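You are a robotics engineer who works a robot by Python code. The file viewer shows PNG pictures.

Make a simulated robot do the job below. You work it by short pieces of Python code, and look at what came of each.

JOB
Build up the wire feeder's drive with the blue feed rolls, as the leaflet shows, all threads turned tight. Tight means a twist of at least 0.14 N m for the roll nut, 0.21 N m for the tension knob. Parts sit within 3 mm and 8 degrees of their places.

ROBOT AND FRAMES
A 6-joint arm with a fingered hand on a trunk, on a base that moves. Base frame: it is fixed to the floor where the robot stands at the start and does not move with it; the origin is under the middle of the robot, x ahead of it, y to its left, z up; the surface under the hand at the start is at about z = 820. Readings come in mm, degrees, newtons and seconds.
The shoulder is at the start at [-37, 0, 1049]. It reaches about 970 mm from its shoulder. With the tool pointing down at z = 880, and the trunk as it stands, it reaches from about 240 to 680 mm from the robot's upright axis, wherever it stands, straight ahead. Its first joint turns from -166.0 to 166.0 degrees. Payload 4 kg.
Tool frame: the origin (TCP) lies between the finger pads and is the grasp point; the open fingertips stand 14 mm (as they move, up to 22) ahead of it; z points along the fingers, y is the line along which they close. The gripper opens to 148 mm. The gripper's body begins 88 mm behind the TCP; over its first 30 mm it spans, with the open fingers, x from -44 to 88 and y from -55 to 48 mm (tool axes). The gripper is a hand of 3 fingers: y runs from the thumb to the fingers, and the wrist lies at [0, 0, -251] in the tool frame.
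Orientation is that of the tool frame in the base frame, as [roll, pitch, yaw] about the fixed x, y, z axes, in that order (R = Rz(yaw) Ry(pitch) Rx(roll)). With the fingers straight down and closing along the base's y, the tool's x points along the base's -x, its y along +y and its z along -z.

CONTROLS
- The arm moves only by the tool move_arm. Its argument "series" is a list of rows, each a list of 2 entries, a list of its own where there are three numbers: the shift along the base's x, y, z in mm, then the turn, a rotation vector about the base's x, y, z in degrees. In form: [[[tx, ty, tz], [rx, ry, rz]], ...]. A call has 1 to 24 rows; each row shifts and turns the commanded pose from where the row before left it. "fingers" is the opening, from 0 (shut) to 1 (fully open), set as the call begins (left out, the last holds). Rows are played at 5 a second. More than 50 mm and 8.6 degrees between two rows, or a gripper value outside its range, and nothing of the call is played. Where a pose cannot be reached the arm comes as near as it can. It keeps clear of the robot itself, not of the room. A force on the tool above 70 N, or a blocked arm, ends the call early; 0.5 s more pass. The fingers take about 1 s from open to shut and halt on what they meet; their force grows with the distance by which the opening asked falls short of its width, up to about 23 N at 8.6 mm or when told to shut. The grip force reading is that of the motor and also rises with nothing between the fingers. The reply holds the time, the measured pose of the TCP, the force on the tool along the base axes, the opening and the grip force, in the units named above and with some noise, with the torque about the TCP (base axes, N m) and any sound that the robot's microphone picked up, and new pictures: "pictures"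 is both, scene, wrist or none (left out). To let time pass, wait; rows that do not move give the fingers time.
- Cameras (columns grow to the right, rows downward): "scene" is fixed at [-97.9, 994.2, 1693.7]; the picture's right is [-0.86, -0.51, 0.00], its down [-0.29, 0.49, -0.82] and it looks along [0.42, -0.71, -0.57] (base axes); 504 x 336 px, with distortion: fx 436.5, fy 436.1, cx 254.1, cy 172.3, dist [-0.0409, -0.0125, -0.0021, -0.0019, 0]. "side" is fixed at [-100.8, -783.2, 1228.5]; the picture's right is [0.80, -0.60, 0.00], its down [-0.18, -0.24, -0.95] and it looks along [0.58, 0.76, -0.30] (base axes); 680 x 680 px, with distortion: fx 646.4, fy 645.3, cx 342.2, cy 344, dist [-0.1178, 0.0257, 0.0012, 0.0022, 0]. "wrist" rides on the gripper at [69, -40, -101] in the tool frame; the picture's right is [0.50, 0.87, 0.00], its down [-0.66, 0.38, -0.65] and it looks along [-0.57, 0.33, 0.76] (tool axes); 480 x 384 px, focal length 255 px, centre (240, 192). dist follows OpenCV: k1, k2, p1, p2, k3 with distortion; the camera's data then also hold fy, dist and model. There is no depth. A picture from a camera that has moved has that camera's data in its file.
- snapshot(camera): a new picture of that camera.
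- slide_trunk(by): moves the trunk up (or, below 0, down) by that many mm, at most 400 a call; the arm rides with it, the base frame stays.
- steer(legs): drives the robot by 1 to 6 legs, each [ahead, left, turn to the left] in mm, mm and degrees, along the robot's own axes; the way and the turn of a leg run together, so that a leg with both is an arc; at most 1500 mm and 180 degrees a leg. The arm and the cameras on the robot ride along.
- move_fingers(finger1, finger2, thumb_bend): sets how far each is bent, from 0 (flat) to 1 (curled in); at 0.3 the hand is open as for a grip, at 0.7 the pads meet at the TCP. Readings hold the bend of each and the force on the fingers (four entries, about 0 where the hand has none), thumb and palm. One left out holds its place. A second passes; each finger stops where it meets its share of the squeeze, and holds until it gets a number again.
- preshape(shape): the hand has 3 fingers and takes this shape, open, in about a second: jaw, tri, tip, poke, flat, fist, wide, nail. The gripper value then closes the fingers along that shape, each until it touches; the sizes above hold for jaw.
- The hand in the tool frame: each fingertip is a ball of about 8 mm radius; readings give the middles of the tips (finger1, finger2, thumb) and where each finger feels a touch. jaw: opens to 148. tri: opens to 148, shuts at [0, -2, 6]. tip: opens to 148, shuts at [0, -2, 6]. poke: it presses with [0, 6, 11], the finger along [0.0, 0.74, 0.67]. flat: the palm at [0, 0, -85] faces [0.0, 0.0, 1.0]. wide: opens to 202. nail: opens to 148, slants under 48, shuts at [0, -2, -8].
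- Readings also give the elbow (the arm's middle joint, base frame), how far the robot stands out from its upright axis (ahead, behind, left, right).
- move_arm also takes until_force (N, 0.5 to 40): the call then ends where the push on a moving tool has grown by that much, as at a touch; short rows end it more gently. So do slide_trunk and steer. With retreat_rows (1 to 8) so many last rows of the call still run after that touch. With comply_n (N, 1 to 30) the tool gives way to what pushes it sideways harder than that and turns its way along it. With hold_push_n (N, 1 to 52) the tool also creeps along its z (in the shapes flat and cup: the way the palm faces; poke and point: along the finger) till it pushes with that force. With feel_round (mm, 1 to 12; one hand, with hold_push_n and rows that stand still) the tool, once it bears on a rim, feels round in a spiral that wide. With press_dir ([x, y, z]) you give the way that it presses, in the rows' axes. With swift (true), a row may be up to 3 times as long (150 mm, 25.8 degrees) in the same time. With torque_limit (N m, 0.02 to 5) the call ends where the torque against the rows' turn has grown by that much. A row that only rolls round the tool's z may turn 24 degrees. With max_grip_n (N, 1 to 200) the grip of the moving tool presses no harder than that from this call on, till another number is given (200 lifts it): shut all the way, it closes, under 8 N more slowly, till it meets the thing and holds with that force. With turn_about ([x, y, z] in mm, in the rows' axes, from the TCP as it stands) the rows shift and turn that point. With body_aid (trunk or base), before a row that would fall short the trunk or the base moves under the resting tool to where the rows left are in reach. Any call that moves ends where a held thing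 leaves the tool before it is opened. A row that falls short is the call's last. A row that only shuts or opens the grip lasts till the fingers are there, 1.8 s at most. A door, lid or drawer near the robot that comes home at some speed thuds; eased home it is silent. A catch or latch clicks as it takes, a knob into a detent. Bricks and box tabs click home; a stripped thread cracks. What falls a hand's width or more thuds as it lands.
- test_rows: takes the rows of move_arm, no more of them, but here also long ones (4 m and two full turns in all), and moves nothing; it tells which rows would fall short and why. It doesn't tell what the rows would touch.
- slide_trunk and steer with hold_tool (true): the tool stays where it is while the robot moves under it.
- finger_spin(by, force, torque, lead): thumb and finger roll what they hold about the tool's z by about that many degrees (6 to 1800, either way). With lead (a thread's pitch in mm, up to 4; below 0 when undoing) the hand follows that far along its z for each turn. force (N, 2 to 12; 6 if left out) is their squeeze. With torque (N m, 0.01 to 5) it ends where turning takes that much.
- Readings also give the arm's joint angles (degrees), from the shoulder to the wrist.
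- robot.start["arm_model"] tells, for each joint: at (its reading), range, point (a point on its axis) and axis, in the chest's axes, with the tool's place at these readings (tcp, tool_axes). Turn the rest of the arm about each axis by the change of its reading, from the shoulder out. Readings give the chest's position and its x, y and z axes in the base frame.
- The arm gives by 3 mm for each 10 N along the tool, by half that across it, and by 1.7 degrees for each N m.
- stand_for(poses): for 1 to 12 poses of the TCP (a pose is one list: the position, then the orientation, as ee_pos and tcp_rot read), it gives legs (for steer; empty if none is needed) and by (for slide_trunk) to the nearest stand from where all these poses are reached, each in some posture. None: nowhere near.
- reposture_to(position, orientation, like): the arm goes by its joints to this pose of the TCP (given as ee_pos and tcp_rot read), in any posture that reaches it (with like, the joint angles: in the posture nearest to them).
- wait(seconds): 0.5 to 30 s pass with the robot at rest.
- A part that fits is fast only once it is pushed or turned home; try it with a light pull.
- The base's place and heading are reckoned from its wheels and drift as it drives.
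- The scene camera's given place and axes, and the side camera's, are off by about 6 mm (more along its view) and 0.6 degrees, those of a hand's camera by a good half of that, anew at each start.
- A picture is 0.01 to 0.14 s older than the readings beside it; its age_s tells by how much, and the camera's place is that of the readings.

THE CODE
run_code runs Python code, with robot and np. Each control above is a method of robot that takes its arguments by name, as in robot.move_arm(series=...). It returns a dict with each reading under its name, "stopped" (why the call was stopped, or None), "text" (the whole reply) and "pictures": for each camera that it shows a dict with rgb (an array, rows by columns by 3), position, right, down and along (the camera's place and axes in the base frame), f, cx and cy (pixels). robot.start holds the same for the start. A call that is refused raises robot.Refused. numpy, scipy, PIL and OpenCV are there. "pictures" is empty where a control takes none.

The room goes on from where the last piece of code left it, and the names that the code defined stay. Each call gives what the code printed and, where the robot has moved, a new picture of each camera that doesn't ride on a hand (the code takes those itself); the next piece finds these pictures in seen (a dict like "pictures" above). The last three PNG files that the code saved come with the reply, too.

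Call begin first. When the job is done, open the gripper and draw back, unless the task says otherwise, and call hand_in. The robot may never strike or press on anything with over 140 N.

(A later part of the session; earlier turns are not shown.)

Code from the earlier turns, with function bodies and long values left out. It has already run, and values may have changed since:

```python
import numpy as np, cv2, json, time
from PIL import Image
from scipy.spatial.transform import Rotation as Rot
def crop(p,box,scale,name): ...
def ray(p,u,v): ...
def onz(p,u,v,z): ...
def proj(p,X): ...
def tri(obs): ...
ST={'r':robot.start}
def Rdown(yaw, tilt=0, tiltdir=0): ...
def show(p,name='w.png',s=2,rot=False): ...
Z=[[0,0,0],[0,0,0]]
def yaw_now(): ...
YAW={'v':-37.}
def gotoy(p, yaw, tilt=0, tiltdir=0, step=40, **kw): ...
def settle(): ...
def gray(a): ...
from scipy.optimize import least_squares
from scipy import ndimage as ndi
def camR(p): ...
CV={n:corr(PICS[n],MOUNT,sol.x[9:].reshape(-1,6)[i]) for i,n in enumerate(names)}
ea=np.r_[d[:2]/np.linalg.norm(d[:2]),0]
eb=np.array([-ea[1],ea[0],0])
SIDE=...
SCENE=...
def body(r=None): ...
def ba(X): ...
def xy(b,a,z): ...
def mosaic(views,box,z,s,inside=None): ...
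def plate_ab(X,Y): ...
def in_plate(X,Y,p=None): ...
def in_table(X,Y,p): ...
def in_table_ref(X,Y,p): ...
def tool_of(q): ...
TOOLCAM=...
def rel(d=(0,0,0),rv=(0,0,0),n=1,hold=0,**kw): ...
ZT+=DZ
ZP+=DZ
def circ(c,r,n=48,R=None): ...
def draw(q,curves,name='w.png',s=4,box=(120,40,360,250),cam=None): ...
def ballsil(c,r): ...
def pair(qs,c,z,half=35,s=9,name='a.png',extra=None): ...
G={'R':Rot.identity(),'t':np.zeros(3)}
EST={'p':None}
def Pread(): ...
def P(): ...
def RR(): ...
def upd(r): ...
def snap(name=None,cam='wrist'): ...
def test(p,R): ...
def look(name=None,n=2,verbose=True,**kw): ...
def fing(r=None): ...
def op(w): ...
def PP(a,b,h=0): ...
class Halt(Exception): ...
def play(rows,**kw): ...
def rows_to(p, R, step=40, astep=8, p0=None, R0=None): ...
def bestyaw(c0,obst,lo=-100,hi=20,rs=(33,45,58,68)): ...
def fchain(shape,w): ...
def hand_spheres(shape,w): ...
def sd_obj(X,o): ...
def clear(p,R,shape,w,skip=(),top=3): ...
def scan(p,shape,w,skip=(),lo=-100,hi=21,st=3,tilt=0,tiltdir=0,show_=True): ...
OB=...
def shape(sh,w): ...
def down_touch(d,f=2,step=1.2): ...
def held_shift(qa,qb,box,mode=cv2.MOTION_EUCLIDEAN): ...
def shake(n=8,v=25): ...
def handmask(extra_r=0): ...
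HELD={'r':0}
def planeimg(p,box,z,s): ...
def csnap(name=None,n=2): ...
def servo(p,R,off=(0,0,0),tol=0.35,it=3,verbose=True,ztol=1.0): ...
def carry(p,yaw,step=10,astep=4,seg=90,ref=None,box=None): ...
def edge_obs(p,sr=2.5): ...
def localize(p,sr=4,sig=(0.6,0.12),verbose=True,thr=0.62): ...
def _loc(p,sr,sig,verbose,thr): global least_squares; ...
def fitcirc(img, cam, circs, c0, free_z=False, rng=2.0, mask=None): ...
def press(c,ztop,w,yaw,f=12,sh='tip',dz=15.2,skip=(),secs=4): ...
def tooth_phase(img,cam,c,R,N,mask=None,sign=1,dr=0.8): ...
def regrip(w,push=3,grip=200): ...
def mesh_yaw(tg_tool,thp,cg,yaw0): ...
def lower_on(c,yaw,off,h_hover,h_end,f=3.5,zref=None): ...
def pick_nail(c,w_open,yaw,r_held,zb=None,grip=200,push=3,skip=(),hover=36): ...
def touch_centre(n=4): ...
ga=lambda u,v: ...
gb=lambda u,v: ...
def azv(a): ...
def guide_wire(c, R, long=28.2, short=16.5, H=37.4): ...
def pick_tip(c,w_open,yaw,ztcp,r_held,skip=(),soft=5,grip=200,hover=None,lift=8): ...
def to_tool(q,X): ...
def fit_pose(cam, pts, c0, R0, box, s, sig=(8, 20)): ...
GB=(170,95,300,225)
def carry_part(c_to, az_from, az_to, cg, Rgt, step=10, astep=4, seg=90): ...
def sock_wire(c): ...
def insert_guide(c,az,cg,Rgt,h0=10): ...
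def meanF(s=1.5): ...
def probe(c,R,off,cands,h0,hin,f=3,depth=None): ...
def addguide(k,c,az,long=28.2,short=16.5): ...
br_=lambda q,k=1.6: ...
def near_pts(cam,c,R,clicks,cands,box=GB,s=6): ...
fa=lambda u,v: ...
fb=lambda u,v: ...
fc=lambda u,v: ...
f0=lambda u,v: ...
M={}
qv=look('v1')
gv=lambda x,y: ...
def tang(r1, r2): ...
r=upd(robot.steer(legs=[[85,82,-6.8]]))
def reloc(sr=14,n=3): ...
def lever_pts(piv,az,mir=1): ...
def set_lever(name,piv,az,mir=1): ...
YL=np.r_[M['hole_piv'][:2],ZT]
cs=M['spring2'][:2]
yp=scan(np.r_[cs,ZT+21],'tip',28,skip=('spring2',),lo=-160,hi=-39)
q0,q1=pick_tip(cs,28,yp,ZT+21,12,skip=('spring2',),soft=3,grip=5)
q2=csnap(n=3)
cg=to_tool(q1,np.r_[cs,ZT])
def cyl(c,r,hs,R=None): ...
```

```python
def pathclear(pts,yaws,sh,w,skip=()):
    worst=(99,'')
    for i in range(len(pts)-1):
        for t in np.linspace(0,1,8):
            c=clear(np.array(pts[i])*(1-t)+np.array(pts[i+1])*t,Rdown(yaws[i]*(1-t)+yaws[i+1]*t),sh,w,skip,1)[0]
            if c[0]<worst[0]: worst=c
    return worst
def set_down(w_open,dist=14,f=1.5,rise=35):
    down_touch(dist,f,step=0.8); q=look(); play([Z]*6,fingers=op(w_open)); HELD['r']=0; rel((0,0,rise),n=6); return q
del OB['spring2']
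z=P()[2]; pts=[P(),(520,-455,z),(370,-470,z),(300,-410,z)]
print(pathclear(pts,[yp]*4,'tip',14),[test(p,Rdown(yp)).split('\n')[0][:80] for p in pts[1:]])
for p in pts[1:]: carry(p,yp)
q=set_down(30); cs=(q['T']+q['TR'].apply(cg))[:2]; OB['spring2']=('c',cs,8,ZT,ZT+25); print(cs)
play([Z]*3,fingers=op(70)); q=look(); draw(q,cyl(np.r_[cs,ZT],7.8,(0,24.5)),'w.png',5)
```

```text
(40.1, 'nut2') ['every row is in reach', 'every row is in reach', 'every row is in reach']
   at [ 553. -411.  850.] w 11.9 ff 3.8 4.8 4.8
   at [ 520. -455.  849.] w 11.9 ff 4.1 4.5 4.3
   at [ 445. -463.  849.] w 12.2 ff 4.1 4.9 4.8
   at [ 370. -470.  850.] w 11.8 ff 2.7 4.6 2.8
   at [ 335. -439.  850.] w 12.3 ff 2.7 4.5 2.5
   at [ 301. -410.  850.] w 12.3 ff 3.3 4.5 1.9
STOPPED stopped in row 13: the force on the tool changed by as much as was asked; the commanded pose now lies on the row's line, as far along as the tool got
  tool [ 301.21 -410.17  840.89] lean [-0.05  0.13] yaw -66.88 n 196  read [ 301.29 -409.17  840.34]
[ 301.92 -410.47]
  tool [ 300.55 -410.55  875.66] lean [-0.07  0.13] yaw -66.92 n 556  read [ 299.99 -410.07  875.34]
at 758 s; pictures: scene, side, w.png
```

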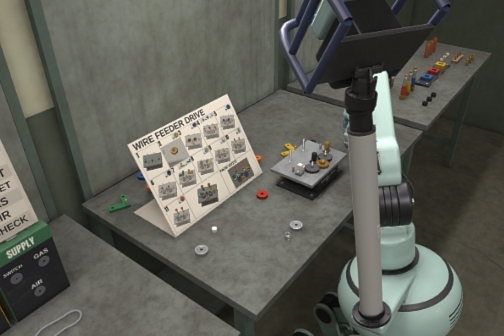

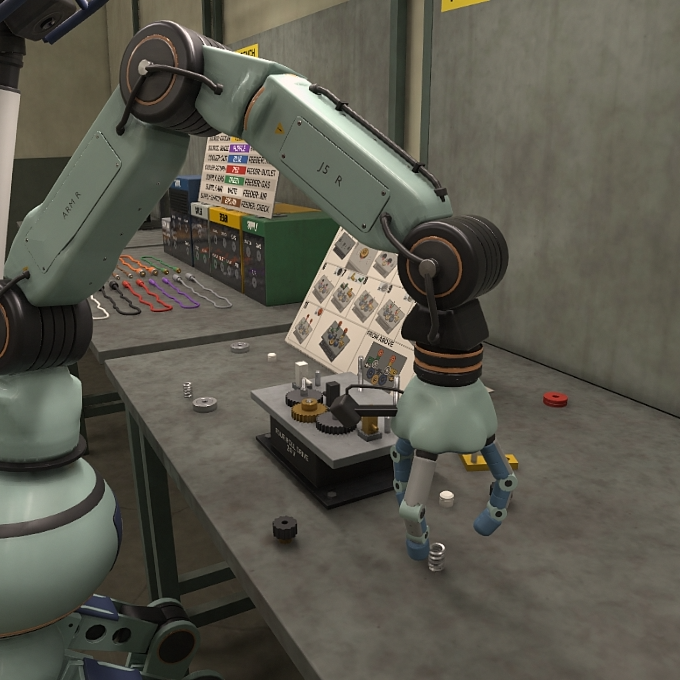

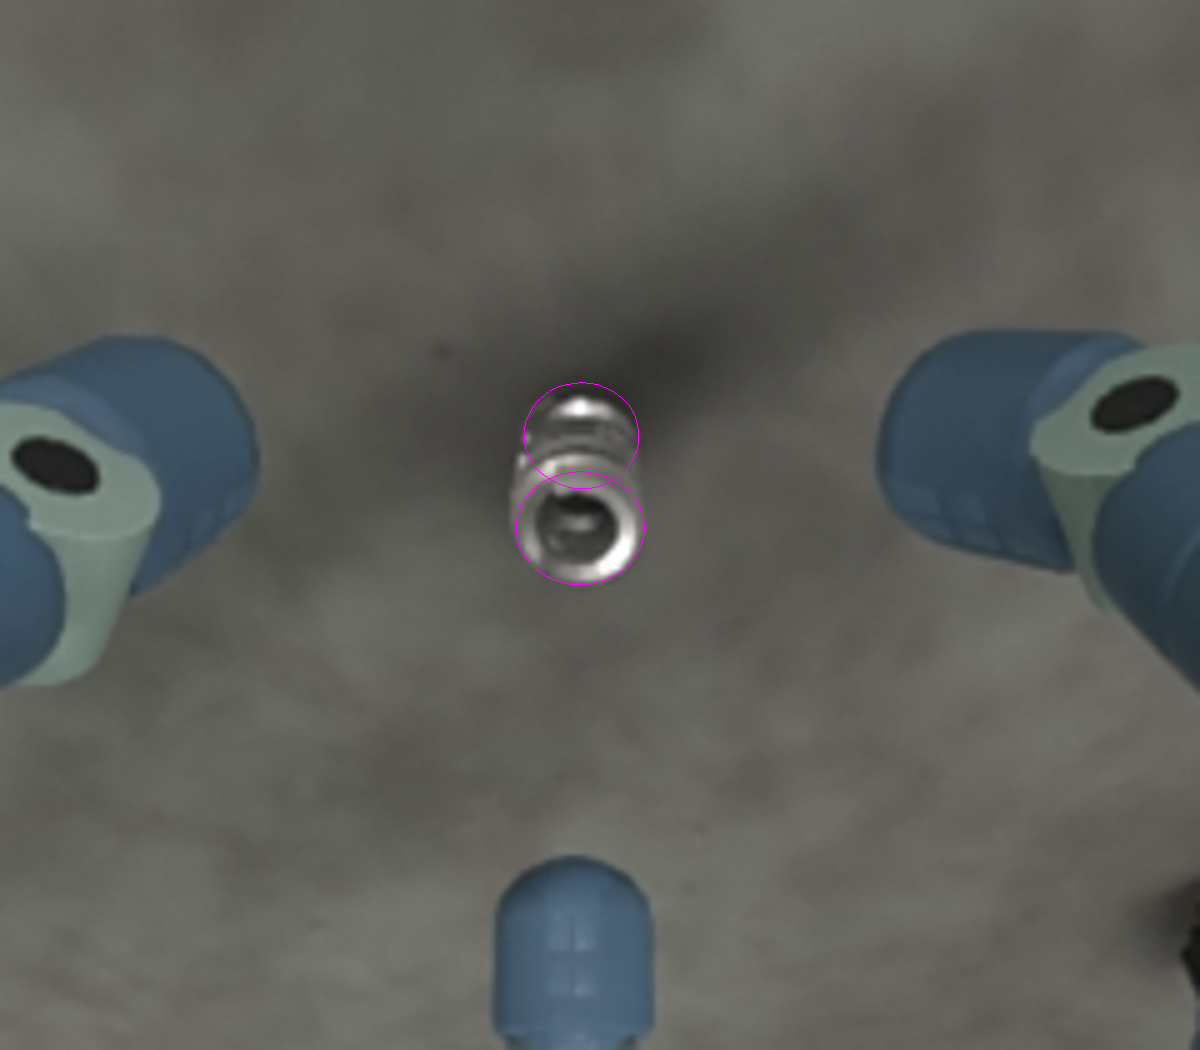

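```python
L=lever_pts(YL,-32.66); g_=L(-45,38)
for w in (20,34,40): print(w,clear(g_,Rdown(-212.66),'nail',w,skip=(),top=4))
print(test(g_,Rdown(-212.66)).split('\n')[0])
# on the plate, with rolls and nuts in place
for s_,k in ((-1,'L'),(1,'R')):
    OB['roll'+k]=('c',PP(43*s_,0),19.5,ZP,ZP+22); OB['nutm'+k]=('c',PP(43*s_,0),13.5,ZP+22,ZP+44)
for s_ in (1,-1):
    for w in (20,36): print(s_,w,clear(PP(43*s_,44.2+38,0),Rdown(82.9),'nail',w,skip=('plate','motor','post'),top=4))
for k in 'LR': del OB['roll'+k],OB['nutm'+k]
```

```text
20 [(-5.8, 'yls'), (0.6, 'ylm'), (3.4, 'plate'), (16.6, 'motor')]
34 [(-0.8, 'plate'), (-0.7, 'ylm'), (1.0, 'yls'), (12.3, 'motor')]
40 [(-2.6, 'plate'), (-1.3, 'ylm'), (3.9, 'yls'), (10.5, 'motor')]
every row is in reach
1 20 [(3.6, 'pivR'), (16.7, 'guideC'), (16.7, 'guideR'), (23.3, 'sockC')]
1 36 [(0.1, 'pivR'), (15.4, 'guideR'), (15.6, 'guideC'), (20.3, 'sockC')]
-1 20 [(3.6, 'pivL'), (16.7, 'guideC'), (16.7, 'guideL'), (23.3, 'sockC')]
-1 36 [(0.1, 'pivL'), (15.5, 'guideL'), (15.6, 'guideC'), (20.3, 'sockC')]
at 758 s; pictures: scene, side
```

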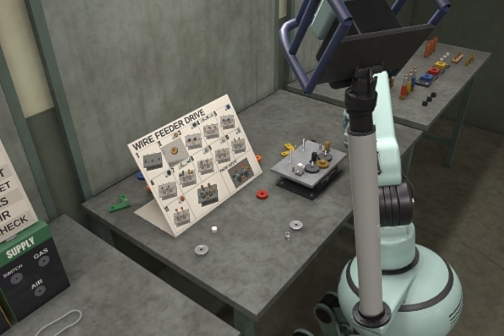

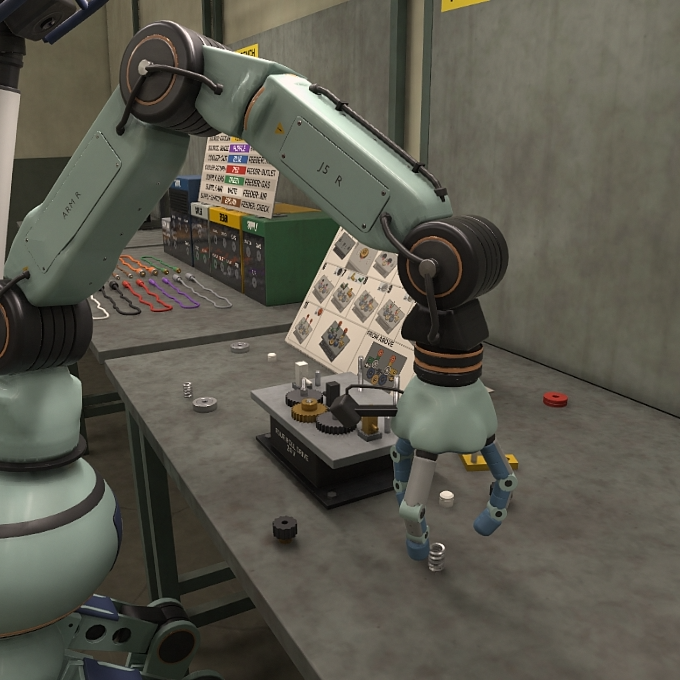

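```python
ax=L(-45.2,-4.8); yp=scan(np.r_[ax[:2],ZT+27],'tip',20,skip=('yl',),lo=-160,hi=-39)
def lever_wire(piv,R,mir=1):
    o=np.array([(11.9,11),(11.9,-12.3),(-55.1,-12.3),(-54.9,53),(-34.8,53),(-34.8,11),(11.9,11)])*[1,mir]
    Ls=[np.c_[o,np.full(7,9.8)],np.c_[o,np.zeros(7)],circ((0,0,9.8),4.3),circ((-45,43*mir,9.8),4.3),circ((-45.2,-4.8*mir,31),3.3)]
    return [np.array(piv)+R.apply(l) for l in Ls]
gotoy((330,-400,930),yp); gotoy(np.r_[ax[:2]+[10,-30],935],yp)
q0,q1=pick_tip(ax,20,yp,ZT+27,8,skip=('yl',),soft=4,grip=200,lift=4)
q2=csnap(n=3); Rl=Rot.from_euler('z',-32.66,degrees=True); cg=to_tool(q1,YL); Rgt=q1['TR'].inv()*Rl
LB=(90,20,390,290)
Image.fromarray(np.hstack([draw(q0,lever_wire(YL,Rl),None,2.6,LB),draw(q2,lever_wire(cg,Rgt),None,2.6,LB,cam=TOOLCAM)])).save('w.png')
crop(snap(cam='side'),(420,400,560,500),8,'a.png')
```

```text
best yaw -49 [(22.0, 'plate'), (28.1, 'postR')] | all [(-160, 15.2), (-151, 8.9), (-142, 3.3), (-133, -1.5), (-124, -5.3), (-115, -8.1), (-106, -9.8), (-97, -10.3), (-88, -8.6), (-79, -1.6), (-70, 5.8), (-61, 13.2), (-52, 20.4), (-43, 17.4)]
clear [(22.0, 'plate'), (28.1, 'postR'), (33.8, 'foot')]
  servo err [-0.36  0.09 -0.19] rot [-0.05  0.12 -0.14] iters 2 n 238 med 0.19
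  servo err [-0.02 -0.15 -0.56] rot [-0.08  0.12 -0.12] iters 0 n 139 med 0.15
  width 1.7 grip 3.6 ff [4.5, 4.5, 0.1, 0.0, 4.7, 0.1] tips [[9.3, 5.2, 7.2], [-8.7, 5.4, 5.4], [-0.2, -9.2, 6.0]] touch [[3.5, 2.3, 5.8], [-3.9, 2.8, 6.0], [-0.2, -3.5, 6.6]] F [0.03, 0.17, 0.29] T [0.02, 0.02, -0.01]
  width 2.0 grip 22.9 ff [20.4, 20.2, 0.1, 0.0, 20.8, 0.0] tips [[7.5, 5.4, 5.7], [-8.5, 5.0, 5.5], [-0.1, -7.2, 4.0]] touch [[4.3, 2.4, 6.2], [-3.5, 2.5, 5.9], [-0.2, -3.2, 6.2]] F [0.2, 0.02, 0.02] T [-0.02, 0.02, 0.01]
  tool [ 485.45 -294.65  847.79] lean [0.1  0.06] yaw -48.88 n 117  read [ 484.86 -294.6   846.64]
  width 2.0 grip 23.1 ff [20.4, 20.2, 0.0, 0.0, 20.8, 0.0] tips [[7.5, 5.4, 5.7], [-8.5, 5.0, 5.5], [-0.1, -7.2, 4.0]] touch [[3.9, 2.0, 6.7], [-3.6, 2.4, 4.7], [-0.1, -2.8, 6.2]] F [-0.06, 0.11, -0.7] T [-0.01, -0.04, 0.0]
at 773 s; pictures: scene, side, w.png, a.png
```

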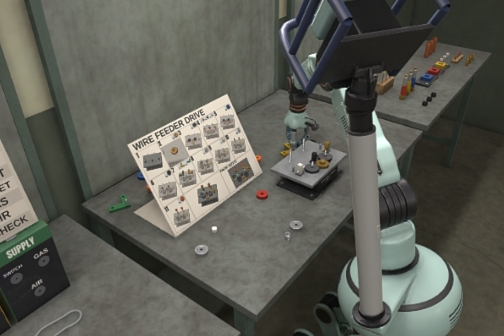

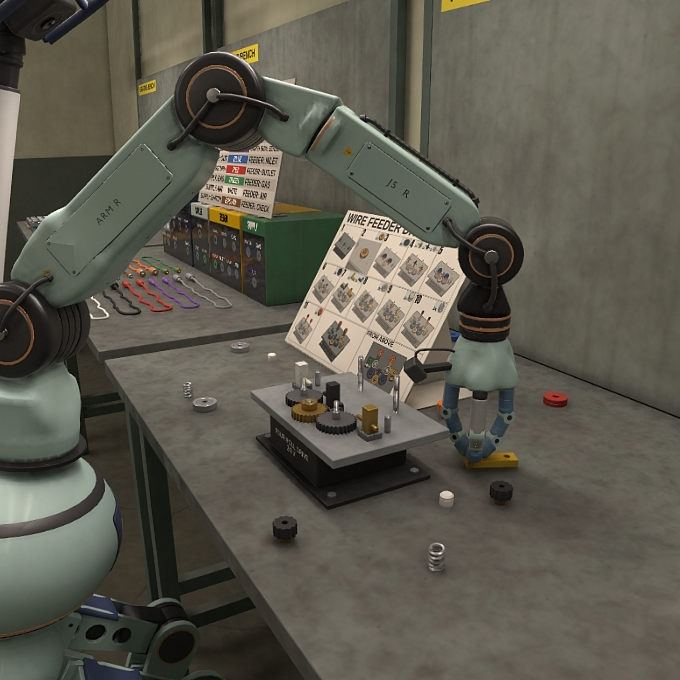

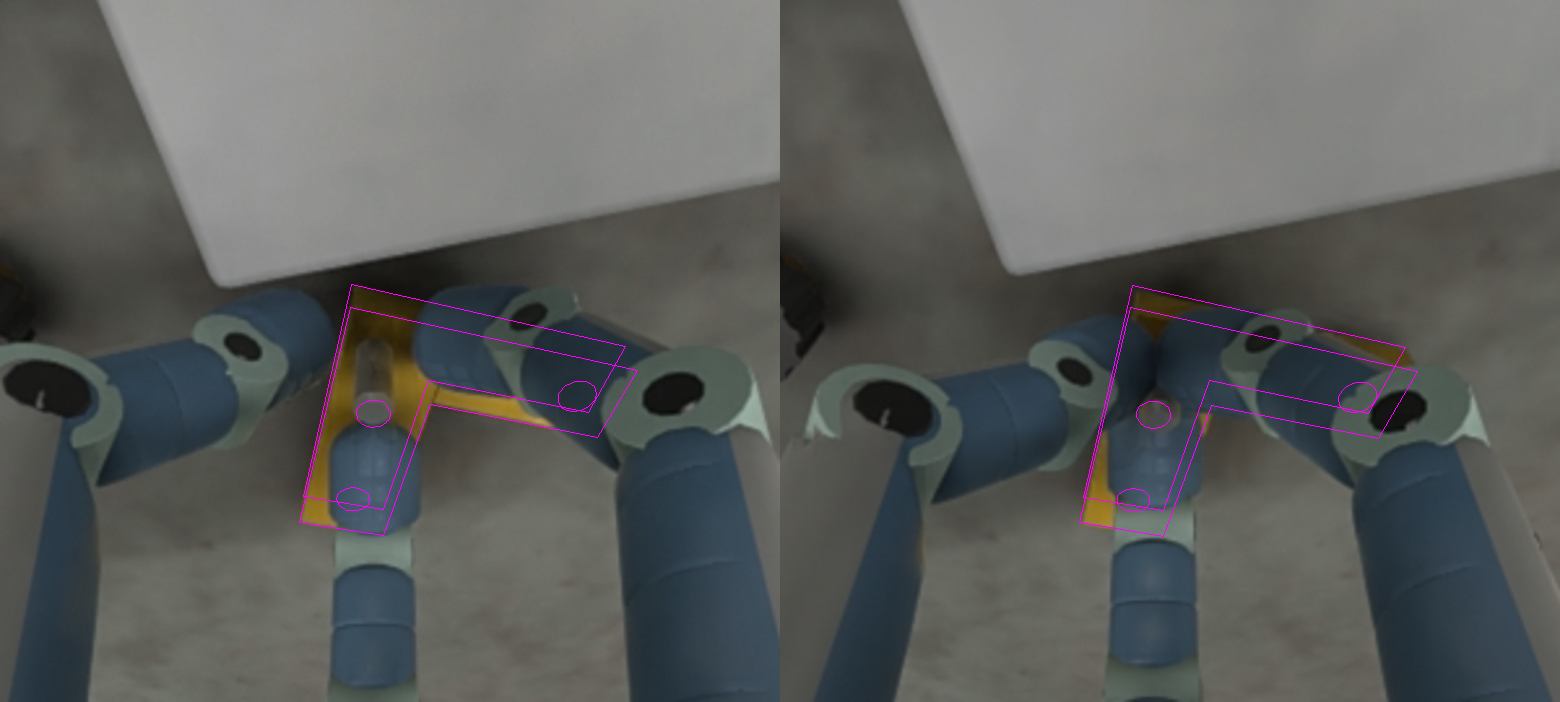

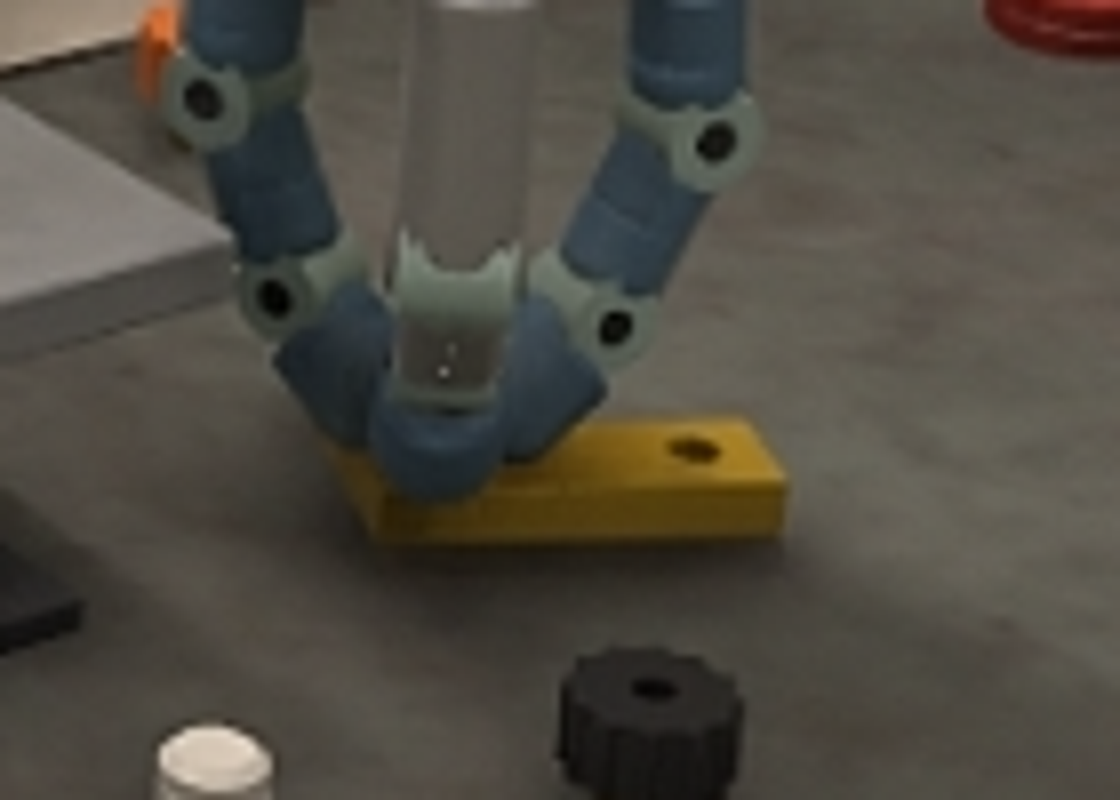

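```python
for k in ('ylm','yls','ylx'): del OB[k]
rel((0,0,6),n=2); z=P()[2]; pts=[P(),(520,-330,z),(505,-450,z),(400,-515,z),(255,-525,z)]; ys=[yp,yp,yp,yp-20,yp-64.4]
print(pathclear(pts,ys,'tip',7),[test(p,Rdown(y)).split('\n')[0][:80] for p,y in zip(pts[1:],ys[1:])])
for p,y in zip(pts[1:],ys[1:]): carry(p,y)
q=look(); draw(q,lever_wire(cg,Rgt),'a.png',2.6,LB,cam=TOOLCAM)
q=set_down(22,16,2); YL=q['T']+q['TR'].apply(cg); YL[2]=ZT; Rl=q['TR']*Rgt; YLaz=Rl.as_euler('xyz',degrees=True)[2]; print(YL,YLaz); set_lever('yl',YL,YLaz)
rel((0,0,20),n=3,fingers=op(110)); settle(); q=look('yl'); draw(q,lever_wire(YL,Rot.from_euler('z',YLaz,degrees=True)),'w.png',3,LB)
```

```text
(21.6, 'plate') ['every row is in reach', 'every row is in reach', 'every row is in reach', 'every row is in reach']
   at [ 520. -330.  857.] w 2.0 ff 20.4 20.2 20.8
   at [ 513. -390.  857.] w 2.0 ff 20.8 20.2 20.7
   at [ 505. -450.  858.] w 2.0 ff 20.5 20.8 20.7
   at [ 452. -482.  858.] w 2.0 ff 20.7 21.1 20.8
   at [ 400. -516.  858.] w 2.0 ff 20.7 21.0 20.8
   at [ 328. -520.  858.] w 2.4 ff 21.0 20.9 21.3
   at [ 255. -525.  858.] w 2.4 ff 21.7 21.5 21.0
  tool [ 255.72 -525.68  858.49] lean [-0.26 -0.25] yaw -113.63 n 181  read [ 255.32 -524.87  858.14]
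STOPPED stopped in row 17: the force on the tool changed by as much as was asked; the commanded pose now lies on the row's line, as far along as the tool got
  tool [ 256.18 -525.62  846.74] lean [-0.32 -0.27] yaw -113.6 n 155  read [ 255.22 -525.17  846.64]
[ 254.87 -571.26  820.47] -97.37336184838455
  tool [ 256.1  -525.04  900.88] lean [-0.29 -0.31] yaw -113.63 n 148  read [ 255.62 -524.67  901.54]
at 798 s; pictures: scene, side, a.png, w.png
```

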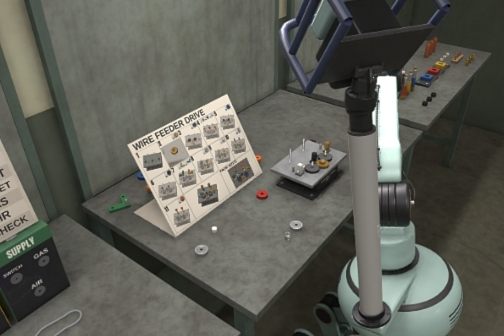

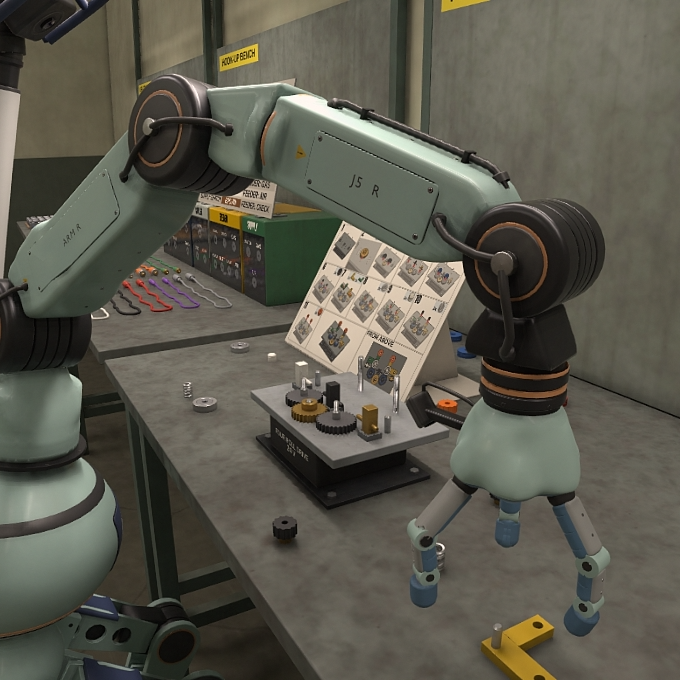

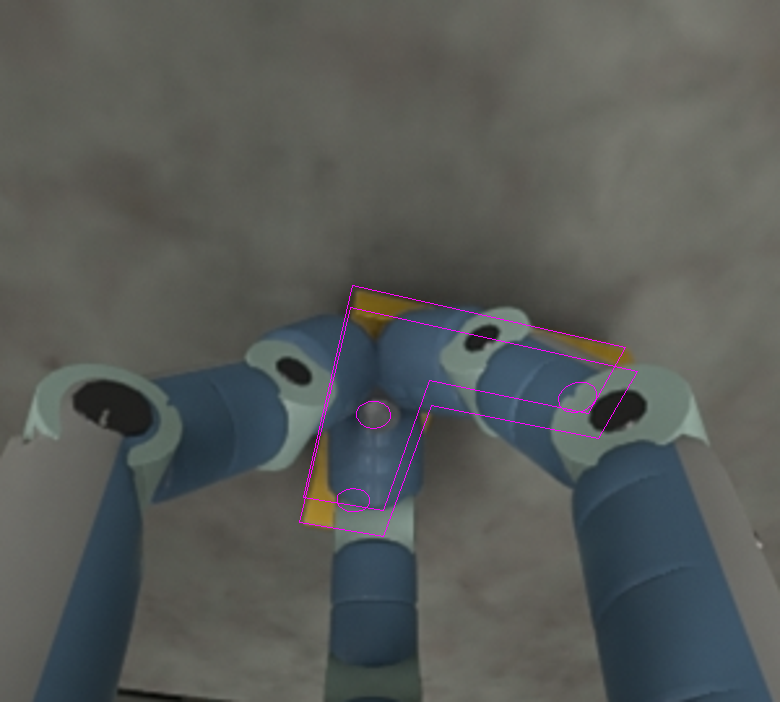

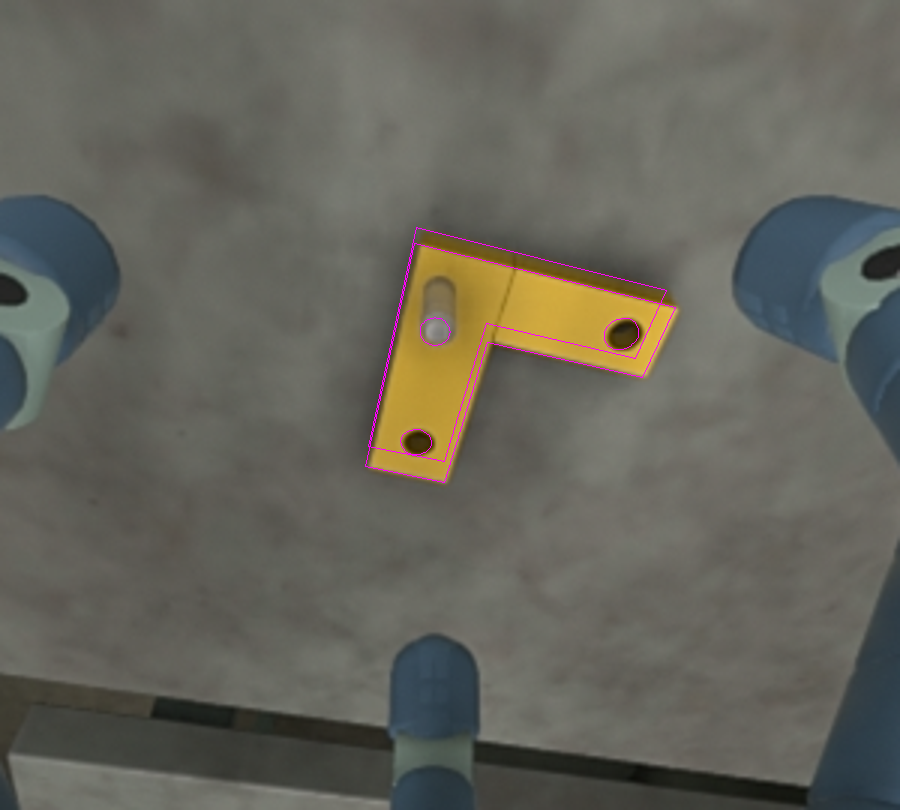

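```python
import inspect
print(P(), YAW, HELD)
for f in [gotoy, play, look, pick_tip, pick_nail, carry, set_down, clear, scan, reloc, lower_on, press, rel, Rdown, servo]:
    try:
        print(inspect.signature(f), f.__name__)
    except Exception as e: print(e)
a=robot.snapshot(camera='scene'); b=robot.snapshot(camera='side')
from PIL import Image
Image.fromarray(a['pictures']['scene']['rgb']).resize((1008,672),Image.LANCZOS).save('sc.png')
Image.fromarray(b['pictures']['side']['rgb']).resize((1020,1020),Image.LANCZOS).save('sd.png')
print(a['text'][:1500])
```

```text
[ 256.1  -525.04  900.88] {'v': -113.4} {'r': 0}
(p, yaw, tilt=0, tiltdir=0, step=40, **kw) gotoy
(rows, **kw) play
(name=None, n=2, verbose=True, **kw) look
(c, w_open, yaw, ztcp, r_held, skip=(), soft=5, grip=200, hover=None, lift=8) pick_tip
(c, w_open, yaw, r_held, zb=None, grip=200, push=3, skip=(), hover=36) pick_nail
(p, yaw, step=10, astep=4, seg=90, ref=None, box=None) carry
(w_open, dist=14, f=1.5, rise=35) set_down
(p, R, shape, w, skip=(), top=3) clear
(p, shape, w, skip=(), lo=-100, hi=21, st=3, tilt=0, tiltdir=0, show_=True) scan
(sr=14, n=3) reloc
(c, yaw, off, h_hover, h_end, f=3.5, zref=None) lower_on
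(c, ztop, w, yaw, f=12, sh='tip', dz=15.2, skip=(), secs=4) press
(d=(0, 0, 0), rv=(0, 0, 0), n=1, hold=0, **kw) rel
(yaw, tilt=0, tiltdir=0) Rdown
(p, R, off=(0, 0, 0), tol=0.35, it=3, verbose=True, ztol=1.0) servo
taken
at 798 s; pictures: sc.png, sd.png
```

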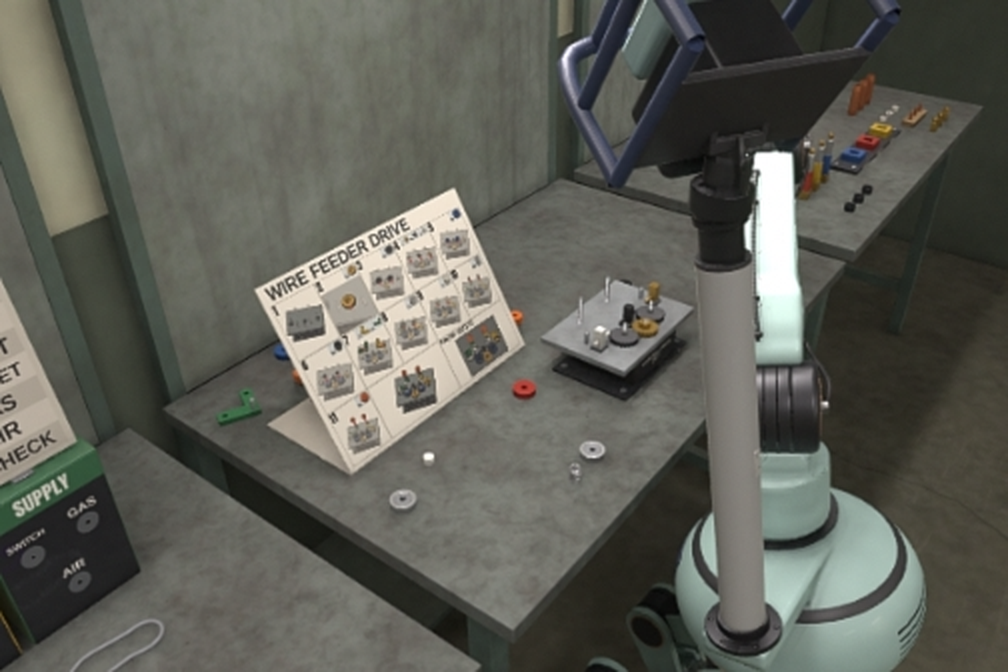

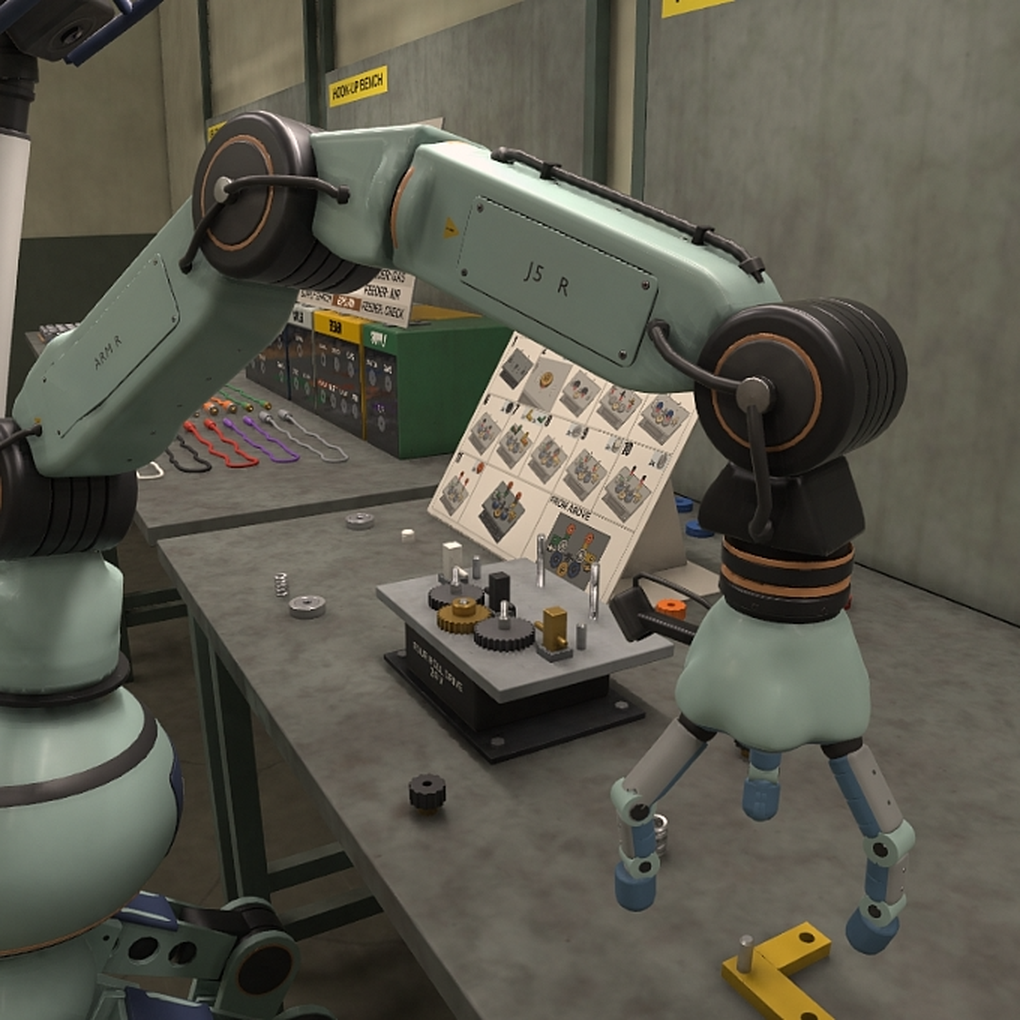

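```python
rel((0,0,110),n=4)
shape('tip',130)
tgt=xy(560,-190,1010); print(tgt); print(test(tgt,Rdown(-67.1,30,-7.1))[:300])
gotoy(xy(400,-400,1030),-90)
gotoy(tgt,-67.1,30,-7.1); settle(); body(); fing()
q=look('lf0'); show(q,'w.png',2)
```

```text
[ 532.16 -257.88 1010.  ]
every row is in reach
fingertips at the last pose, as now bent (base frame): [[546.0, -186.0, 1006.0], [586.0, -301.0, 1036.0], [478.0, -288.0, 973.0]]
{'ee_pos': [534.6, -256.8, 1011.0], 'joint angles': [39.6, 9.3, 0.0, 97.6, 36.5, 45.2, -89.2], 'trunk travel left (down, up)': [-149.0, 167.0], 'robot x, y, heading': [91.5, 70.3, -6.5], 'stands out': [549.0, 316.0, 353.0, 340.0], 'chest position': [24.7, 83.9, 1006.2], 'chest axes': [[0.974, -0.1128, -0.1963], [0.1151, 0.9934, 0.0], [0.195, -0.0226, 0.9806]]} None
  width 128.3 grip 0.1 ff [0.0, 0.1, 0.0, 0.0, 0.0, 0.0] tips [[63.8, 36.9, 5.9], [-62.8, 36.7, 6.4], [-0.3, -73.3, 5.6]] touch None F [0.16, 0.36, 0.29] T [0.0, 0.01, -0.01]
  tool [ 533.33 -258.39 1010.12] lean [28.42 -3.43] yaw -63.26 n 331  read [ 532.05 -257.41 1011.04]
at 805 s; pictures: scene, side, w.png
```

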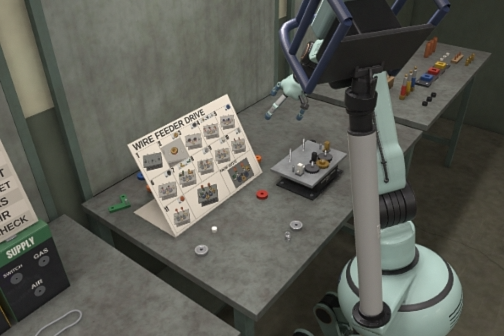

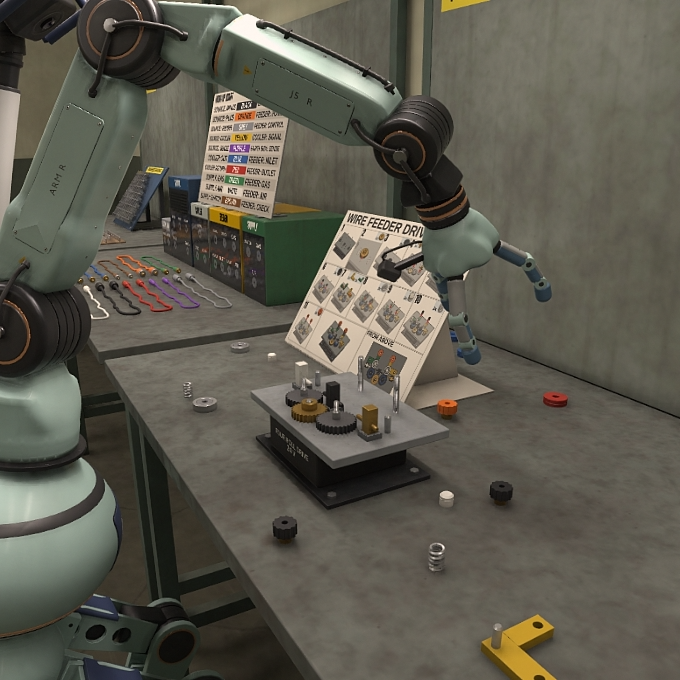

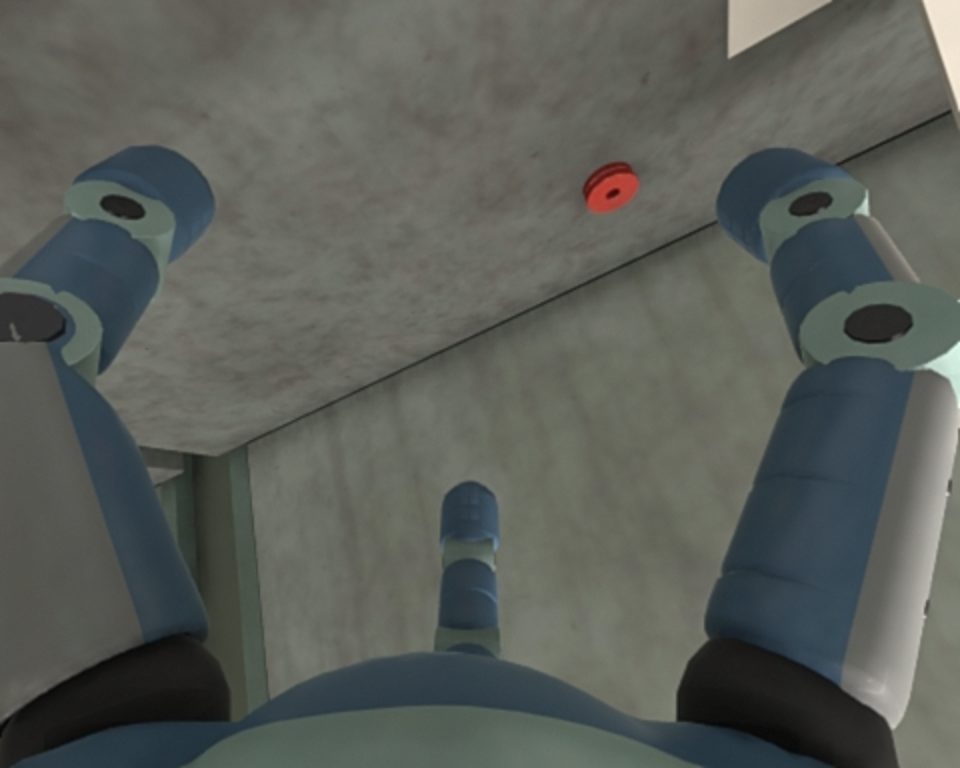

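```python
q=CV['lf0']
print(ba(onz(q,729/2,58/2,ZT+2)), ba(onz(q,729/2,2/2,ZT+2)), ba(onz(q,830/2,2/2,ZT+2)), 'red2',ba(onz(q,613/2,193/2,ZT+12)))
print(type(SIDE), SIDE.keys() if isinstance(SIDE,dict) else '')
def fixed(name):
    p=robot.snapshot(camera=name)['pictures'][name]
    c=dict(SIDE if name=='side' else SCENE); c['rgb']=p['rgb']; return c
sd=fixed('side'); sc=fixed('scene')
crop(sd,(270,190,520,440),4,'a.png'); crop(sc,(80,80,300,260),5,'b.png')
```

```text
[726.84 -45.7  822.47] [690.2  -45.67 822.47] [727.79   8.82 822.47] red2 [ 777.69 -131.34  832.47]
<class 'dict'> dict_keys(['position', 'right', 'down', 'along', 'f', 'cx', 'cy', 'fy', 'dist', 'model', 'age_s', 'rgb'])
at 805 s; pictures: a.png, b.png
```

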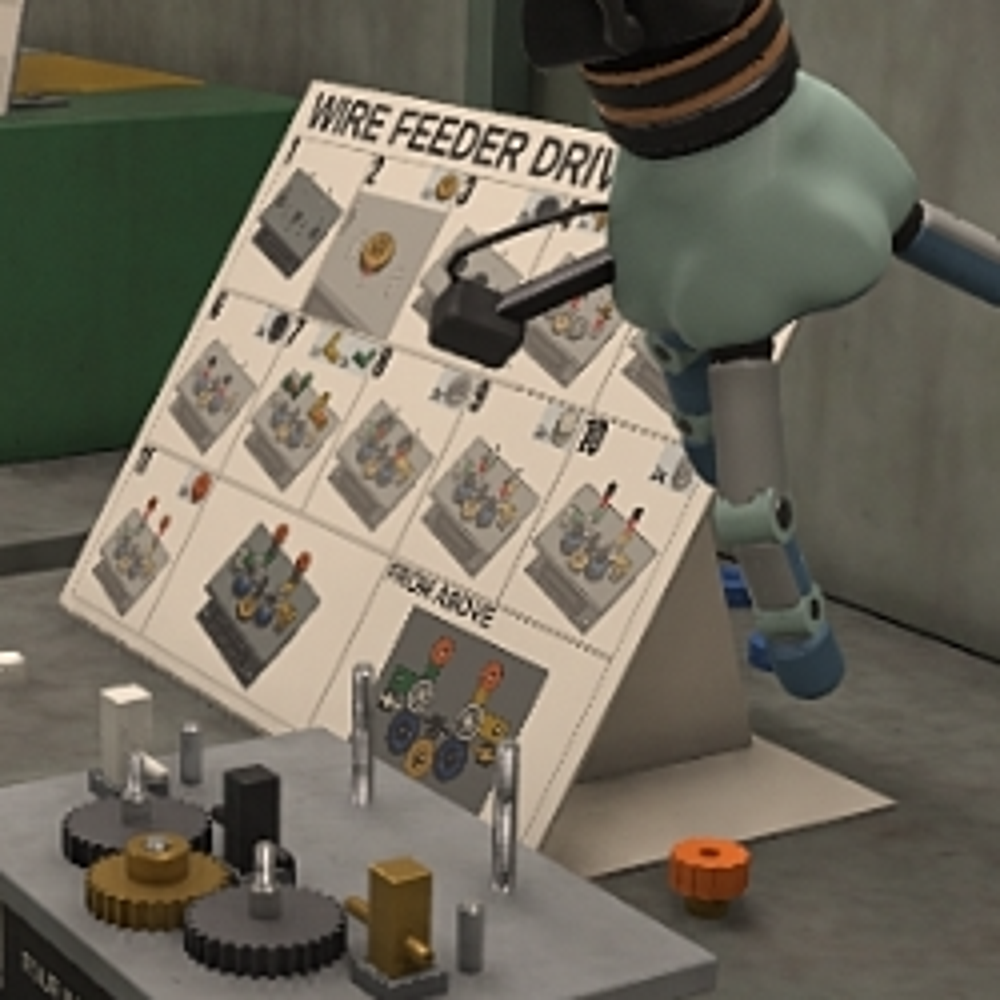

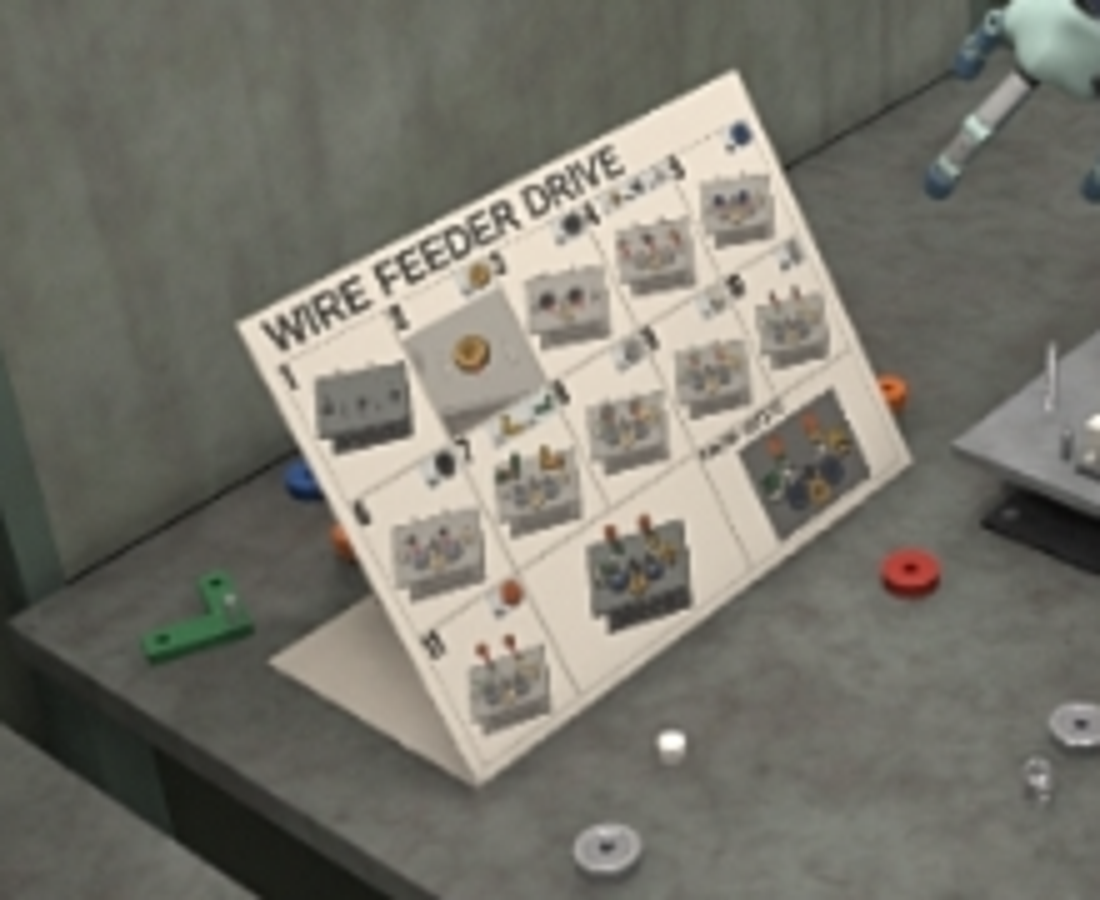

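```python
TLp=tri([(sc,127.4,144.6),(sd,348.25,210)]); BLp=tri([(sc,175.6,237.4),(sd,285,340.75)])
print('TL',ba(TLp[0]),TLp[1],'BL',ba(BLp[0]),BLp[1])
print('BR',ba(onz(sc,262.4,172.4,ZT+2)),'BL',ba(onz(sc,175.6,237.4,ZT+2)),'rearL',ba(onz(sc,133.6,212.6,ZT+2)),'rearR',ba(onz(sd,493.75,390.75,ZT+2)),'TR',ba(onz(sc,227.2,93.6,TLp[0][2])))
LF=dict(b0=534.,aR=-46.,aL=368.,bt=681.,zt=1088.,br=727.)
def lfX(u,v,pose=(0,0,0)):  # u 0..1 right->left, v 0..1 bottom->top
    u=np.asarray(u,float);v=np.asarray(v,float)
    b=LF['b0']+(LF['bt']-LF['b0'])*v; a=LF['aR']+(LF['aL']-LF['aR'])*u; z=ZT+2+(LF['zt']-ZT-2)*v
    return lfT(b,a,z,pose)
def lfT(b,a,z,pose):
    bc,ac=620,161; t=np.radians(pose[2]); db=b-bc; da=a-ac
    b2=bc+pose[0]+db*np.cos(t)-da*np.sin(t); a2=ac+pose[1]+db*np.sin(t)+da*np.cos(t)
    return b2[...,None]*eb-a2[...,None]*ea+np.asarray(z)[...,None]*np.array([0,0,1.])
U,V=np.meshgrid(np.linspace(-0.03,1.03,110),np.linspace(-0.03,1.03,80)); U=U.ravel();V=V.ravel()
def lfsample(c,pose,sg=0.8):
    g=cv2.GaussianBlur(np.log(gray(c['rgb']).astype('f4')+10),(0,0),sg); uv=proj(c,lfX(U,V,pose))-.5
    return ndi.map_coordinates(g,[uv[:,1],uv[:,0]],order=1,mode='nearest')
LF['ref']={s:lfsample(sc,(0,0,0),s) for s in (0.8,2.0)}; LF['pose']=np.zeros(3)
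from scipy.optimize import least_squares
def lftrack(guess,name='a.png'):
    c=fixed('scene'); best=None
    for da in (-15,0,15):
        x=np.array(guess,float)+[0,da,0]
        for s in (2.0,0.8):
            o=least_squares(lambda x:lfsample(c,x,s)-LF['ref'][s],x,loss='cauchy',f_scale=0.08,diff_step=None,x_scale=[3,3,1],jac=lambda x,s=s:np.stack([(lfsample(c,x+d,s)-lfsample(c,x-d,s))/(2*np.abs(d).max()) for d in np.diag([0.8,0.8,0.2])],1)); x=o.x
        if best is None or o.cost<best[0]: best=(o.cost,x)
    x=best[1]; LF['pose']=x
    cs=lfT(np.array([534.,534,727,727]),np.array([-46.,368,368,-46]),np.full(4,ZT+2),x)
    print('leaflet db,da,rot',x.round(1),'cost',round(best[0],1),'corners FR,FL,RL,RR',[tuple(ba(k)[:2].round()) for k in cs])
    if name: draw(c,[lfX(np.array([0,1,1,0,0]),np.array([0,0,1,1,0]),x),np.r_[cs,cs[:1]]],name,3,(60,20,400,300))
    return x
np.set_printoptions(legacy='1.25',precision=2,suppress=True)
lftrack((0,0,0))
```

```text
TL [ 687.98  375.95 1084.64] [2.77, 2.77] BL [538.52 376.13 823.17] [1.42, 1.42]
BR [539.2  -51.21 822.47] BL [541.01 374.84 822.47] rearL [730.34 374.65 822.47] rearR [725.53 -43.53 822.47] TR [ 691.57  -53.75 1084.64]
leaflet db,da,rot [-0.  0. -0.] cost 0.0 corners FR,FL,RL,RR [(534.0, -46.0), (534.0, 368.0), (727.0, 368.0), (727.0, -46.0)]
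at 805 s; pictures: a.png
```

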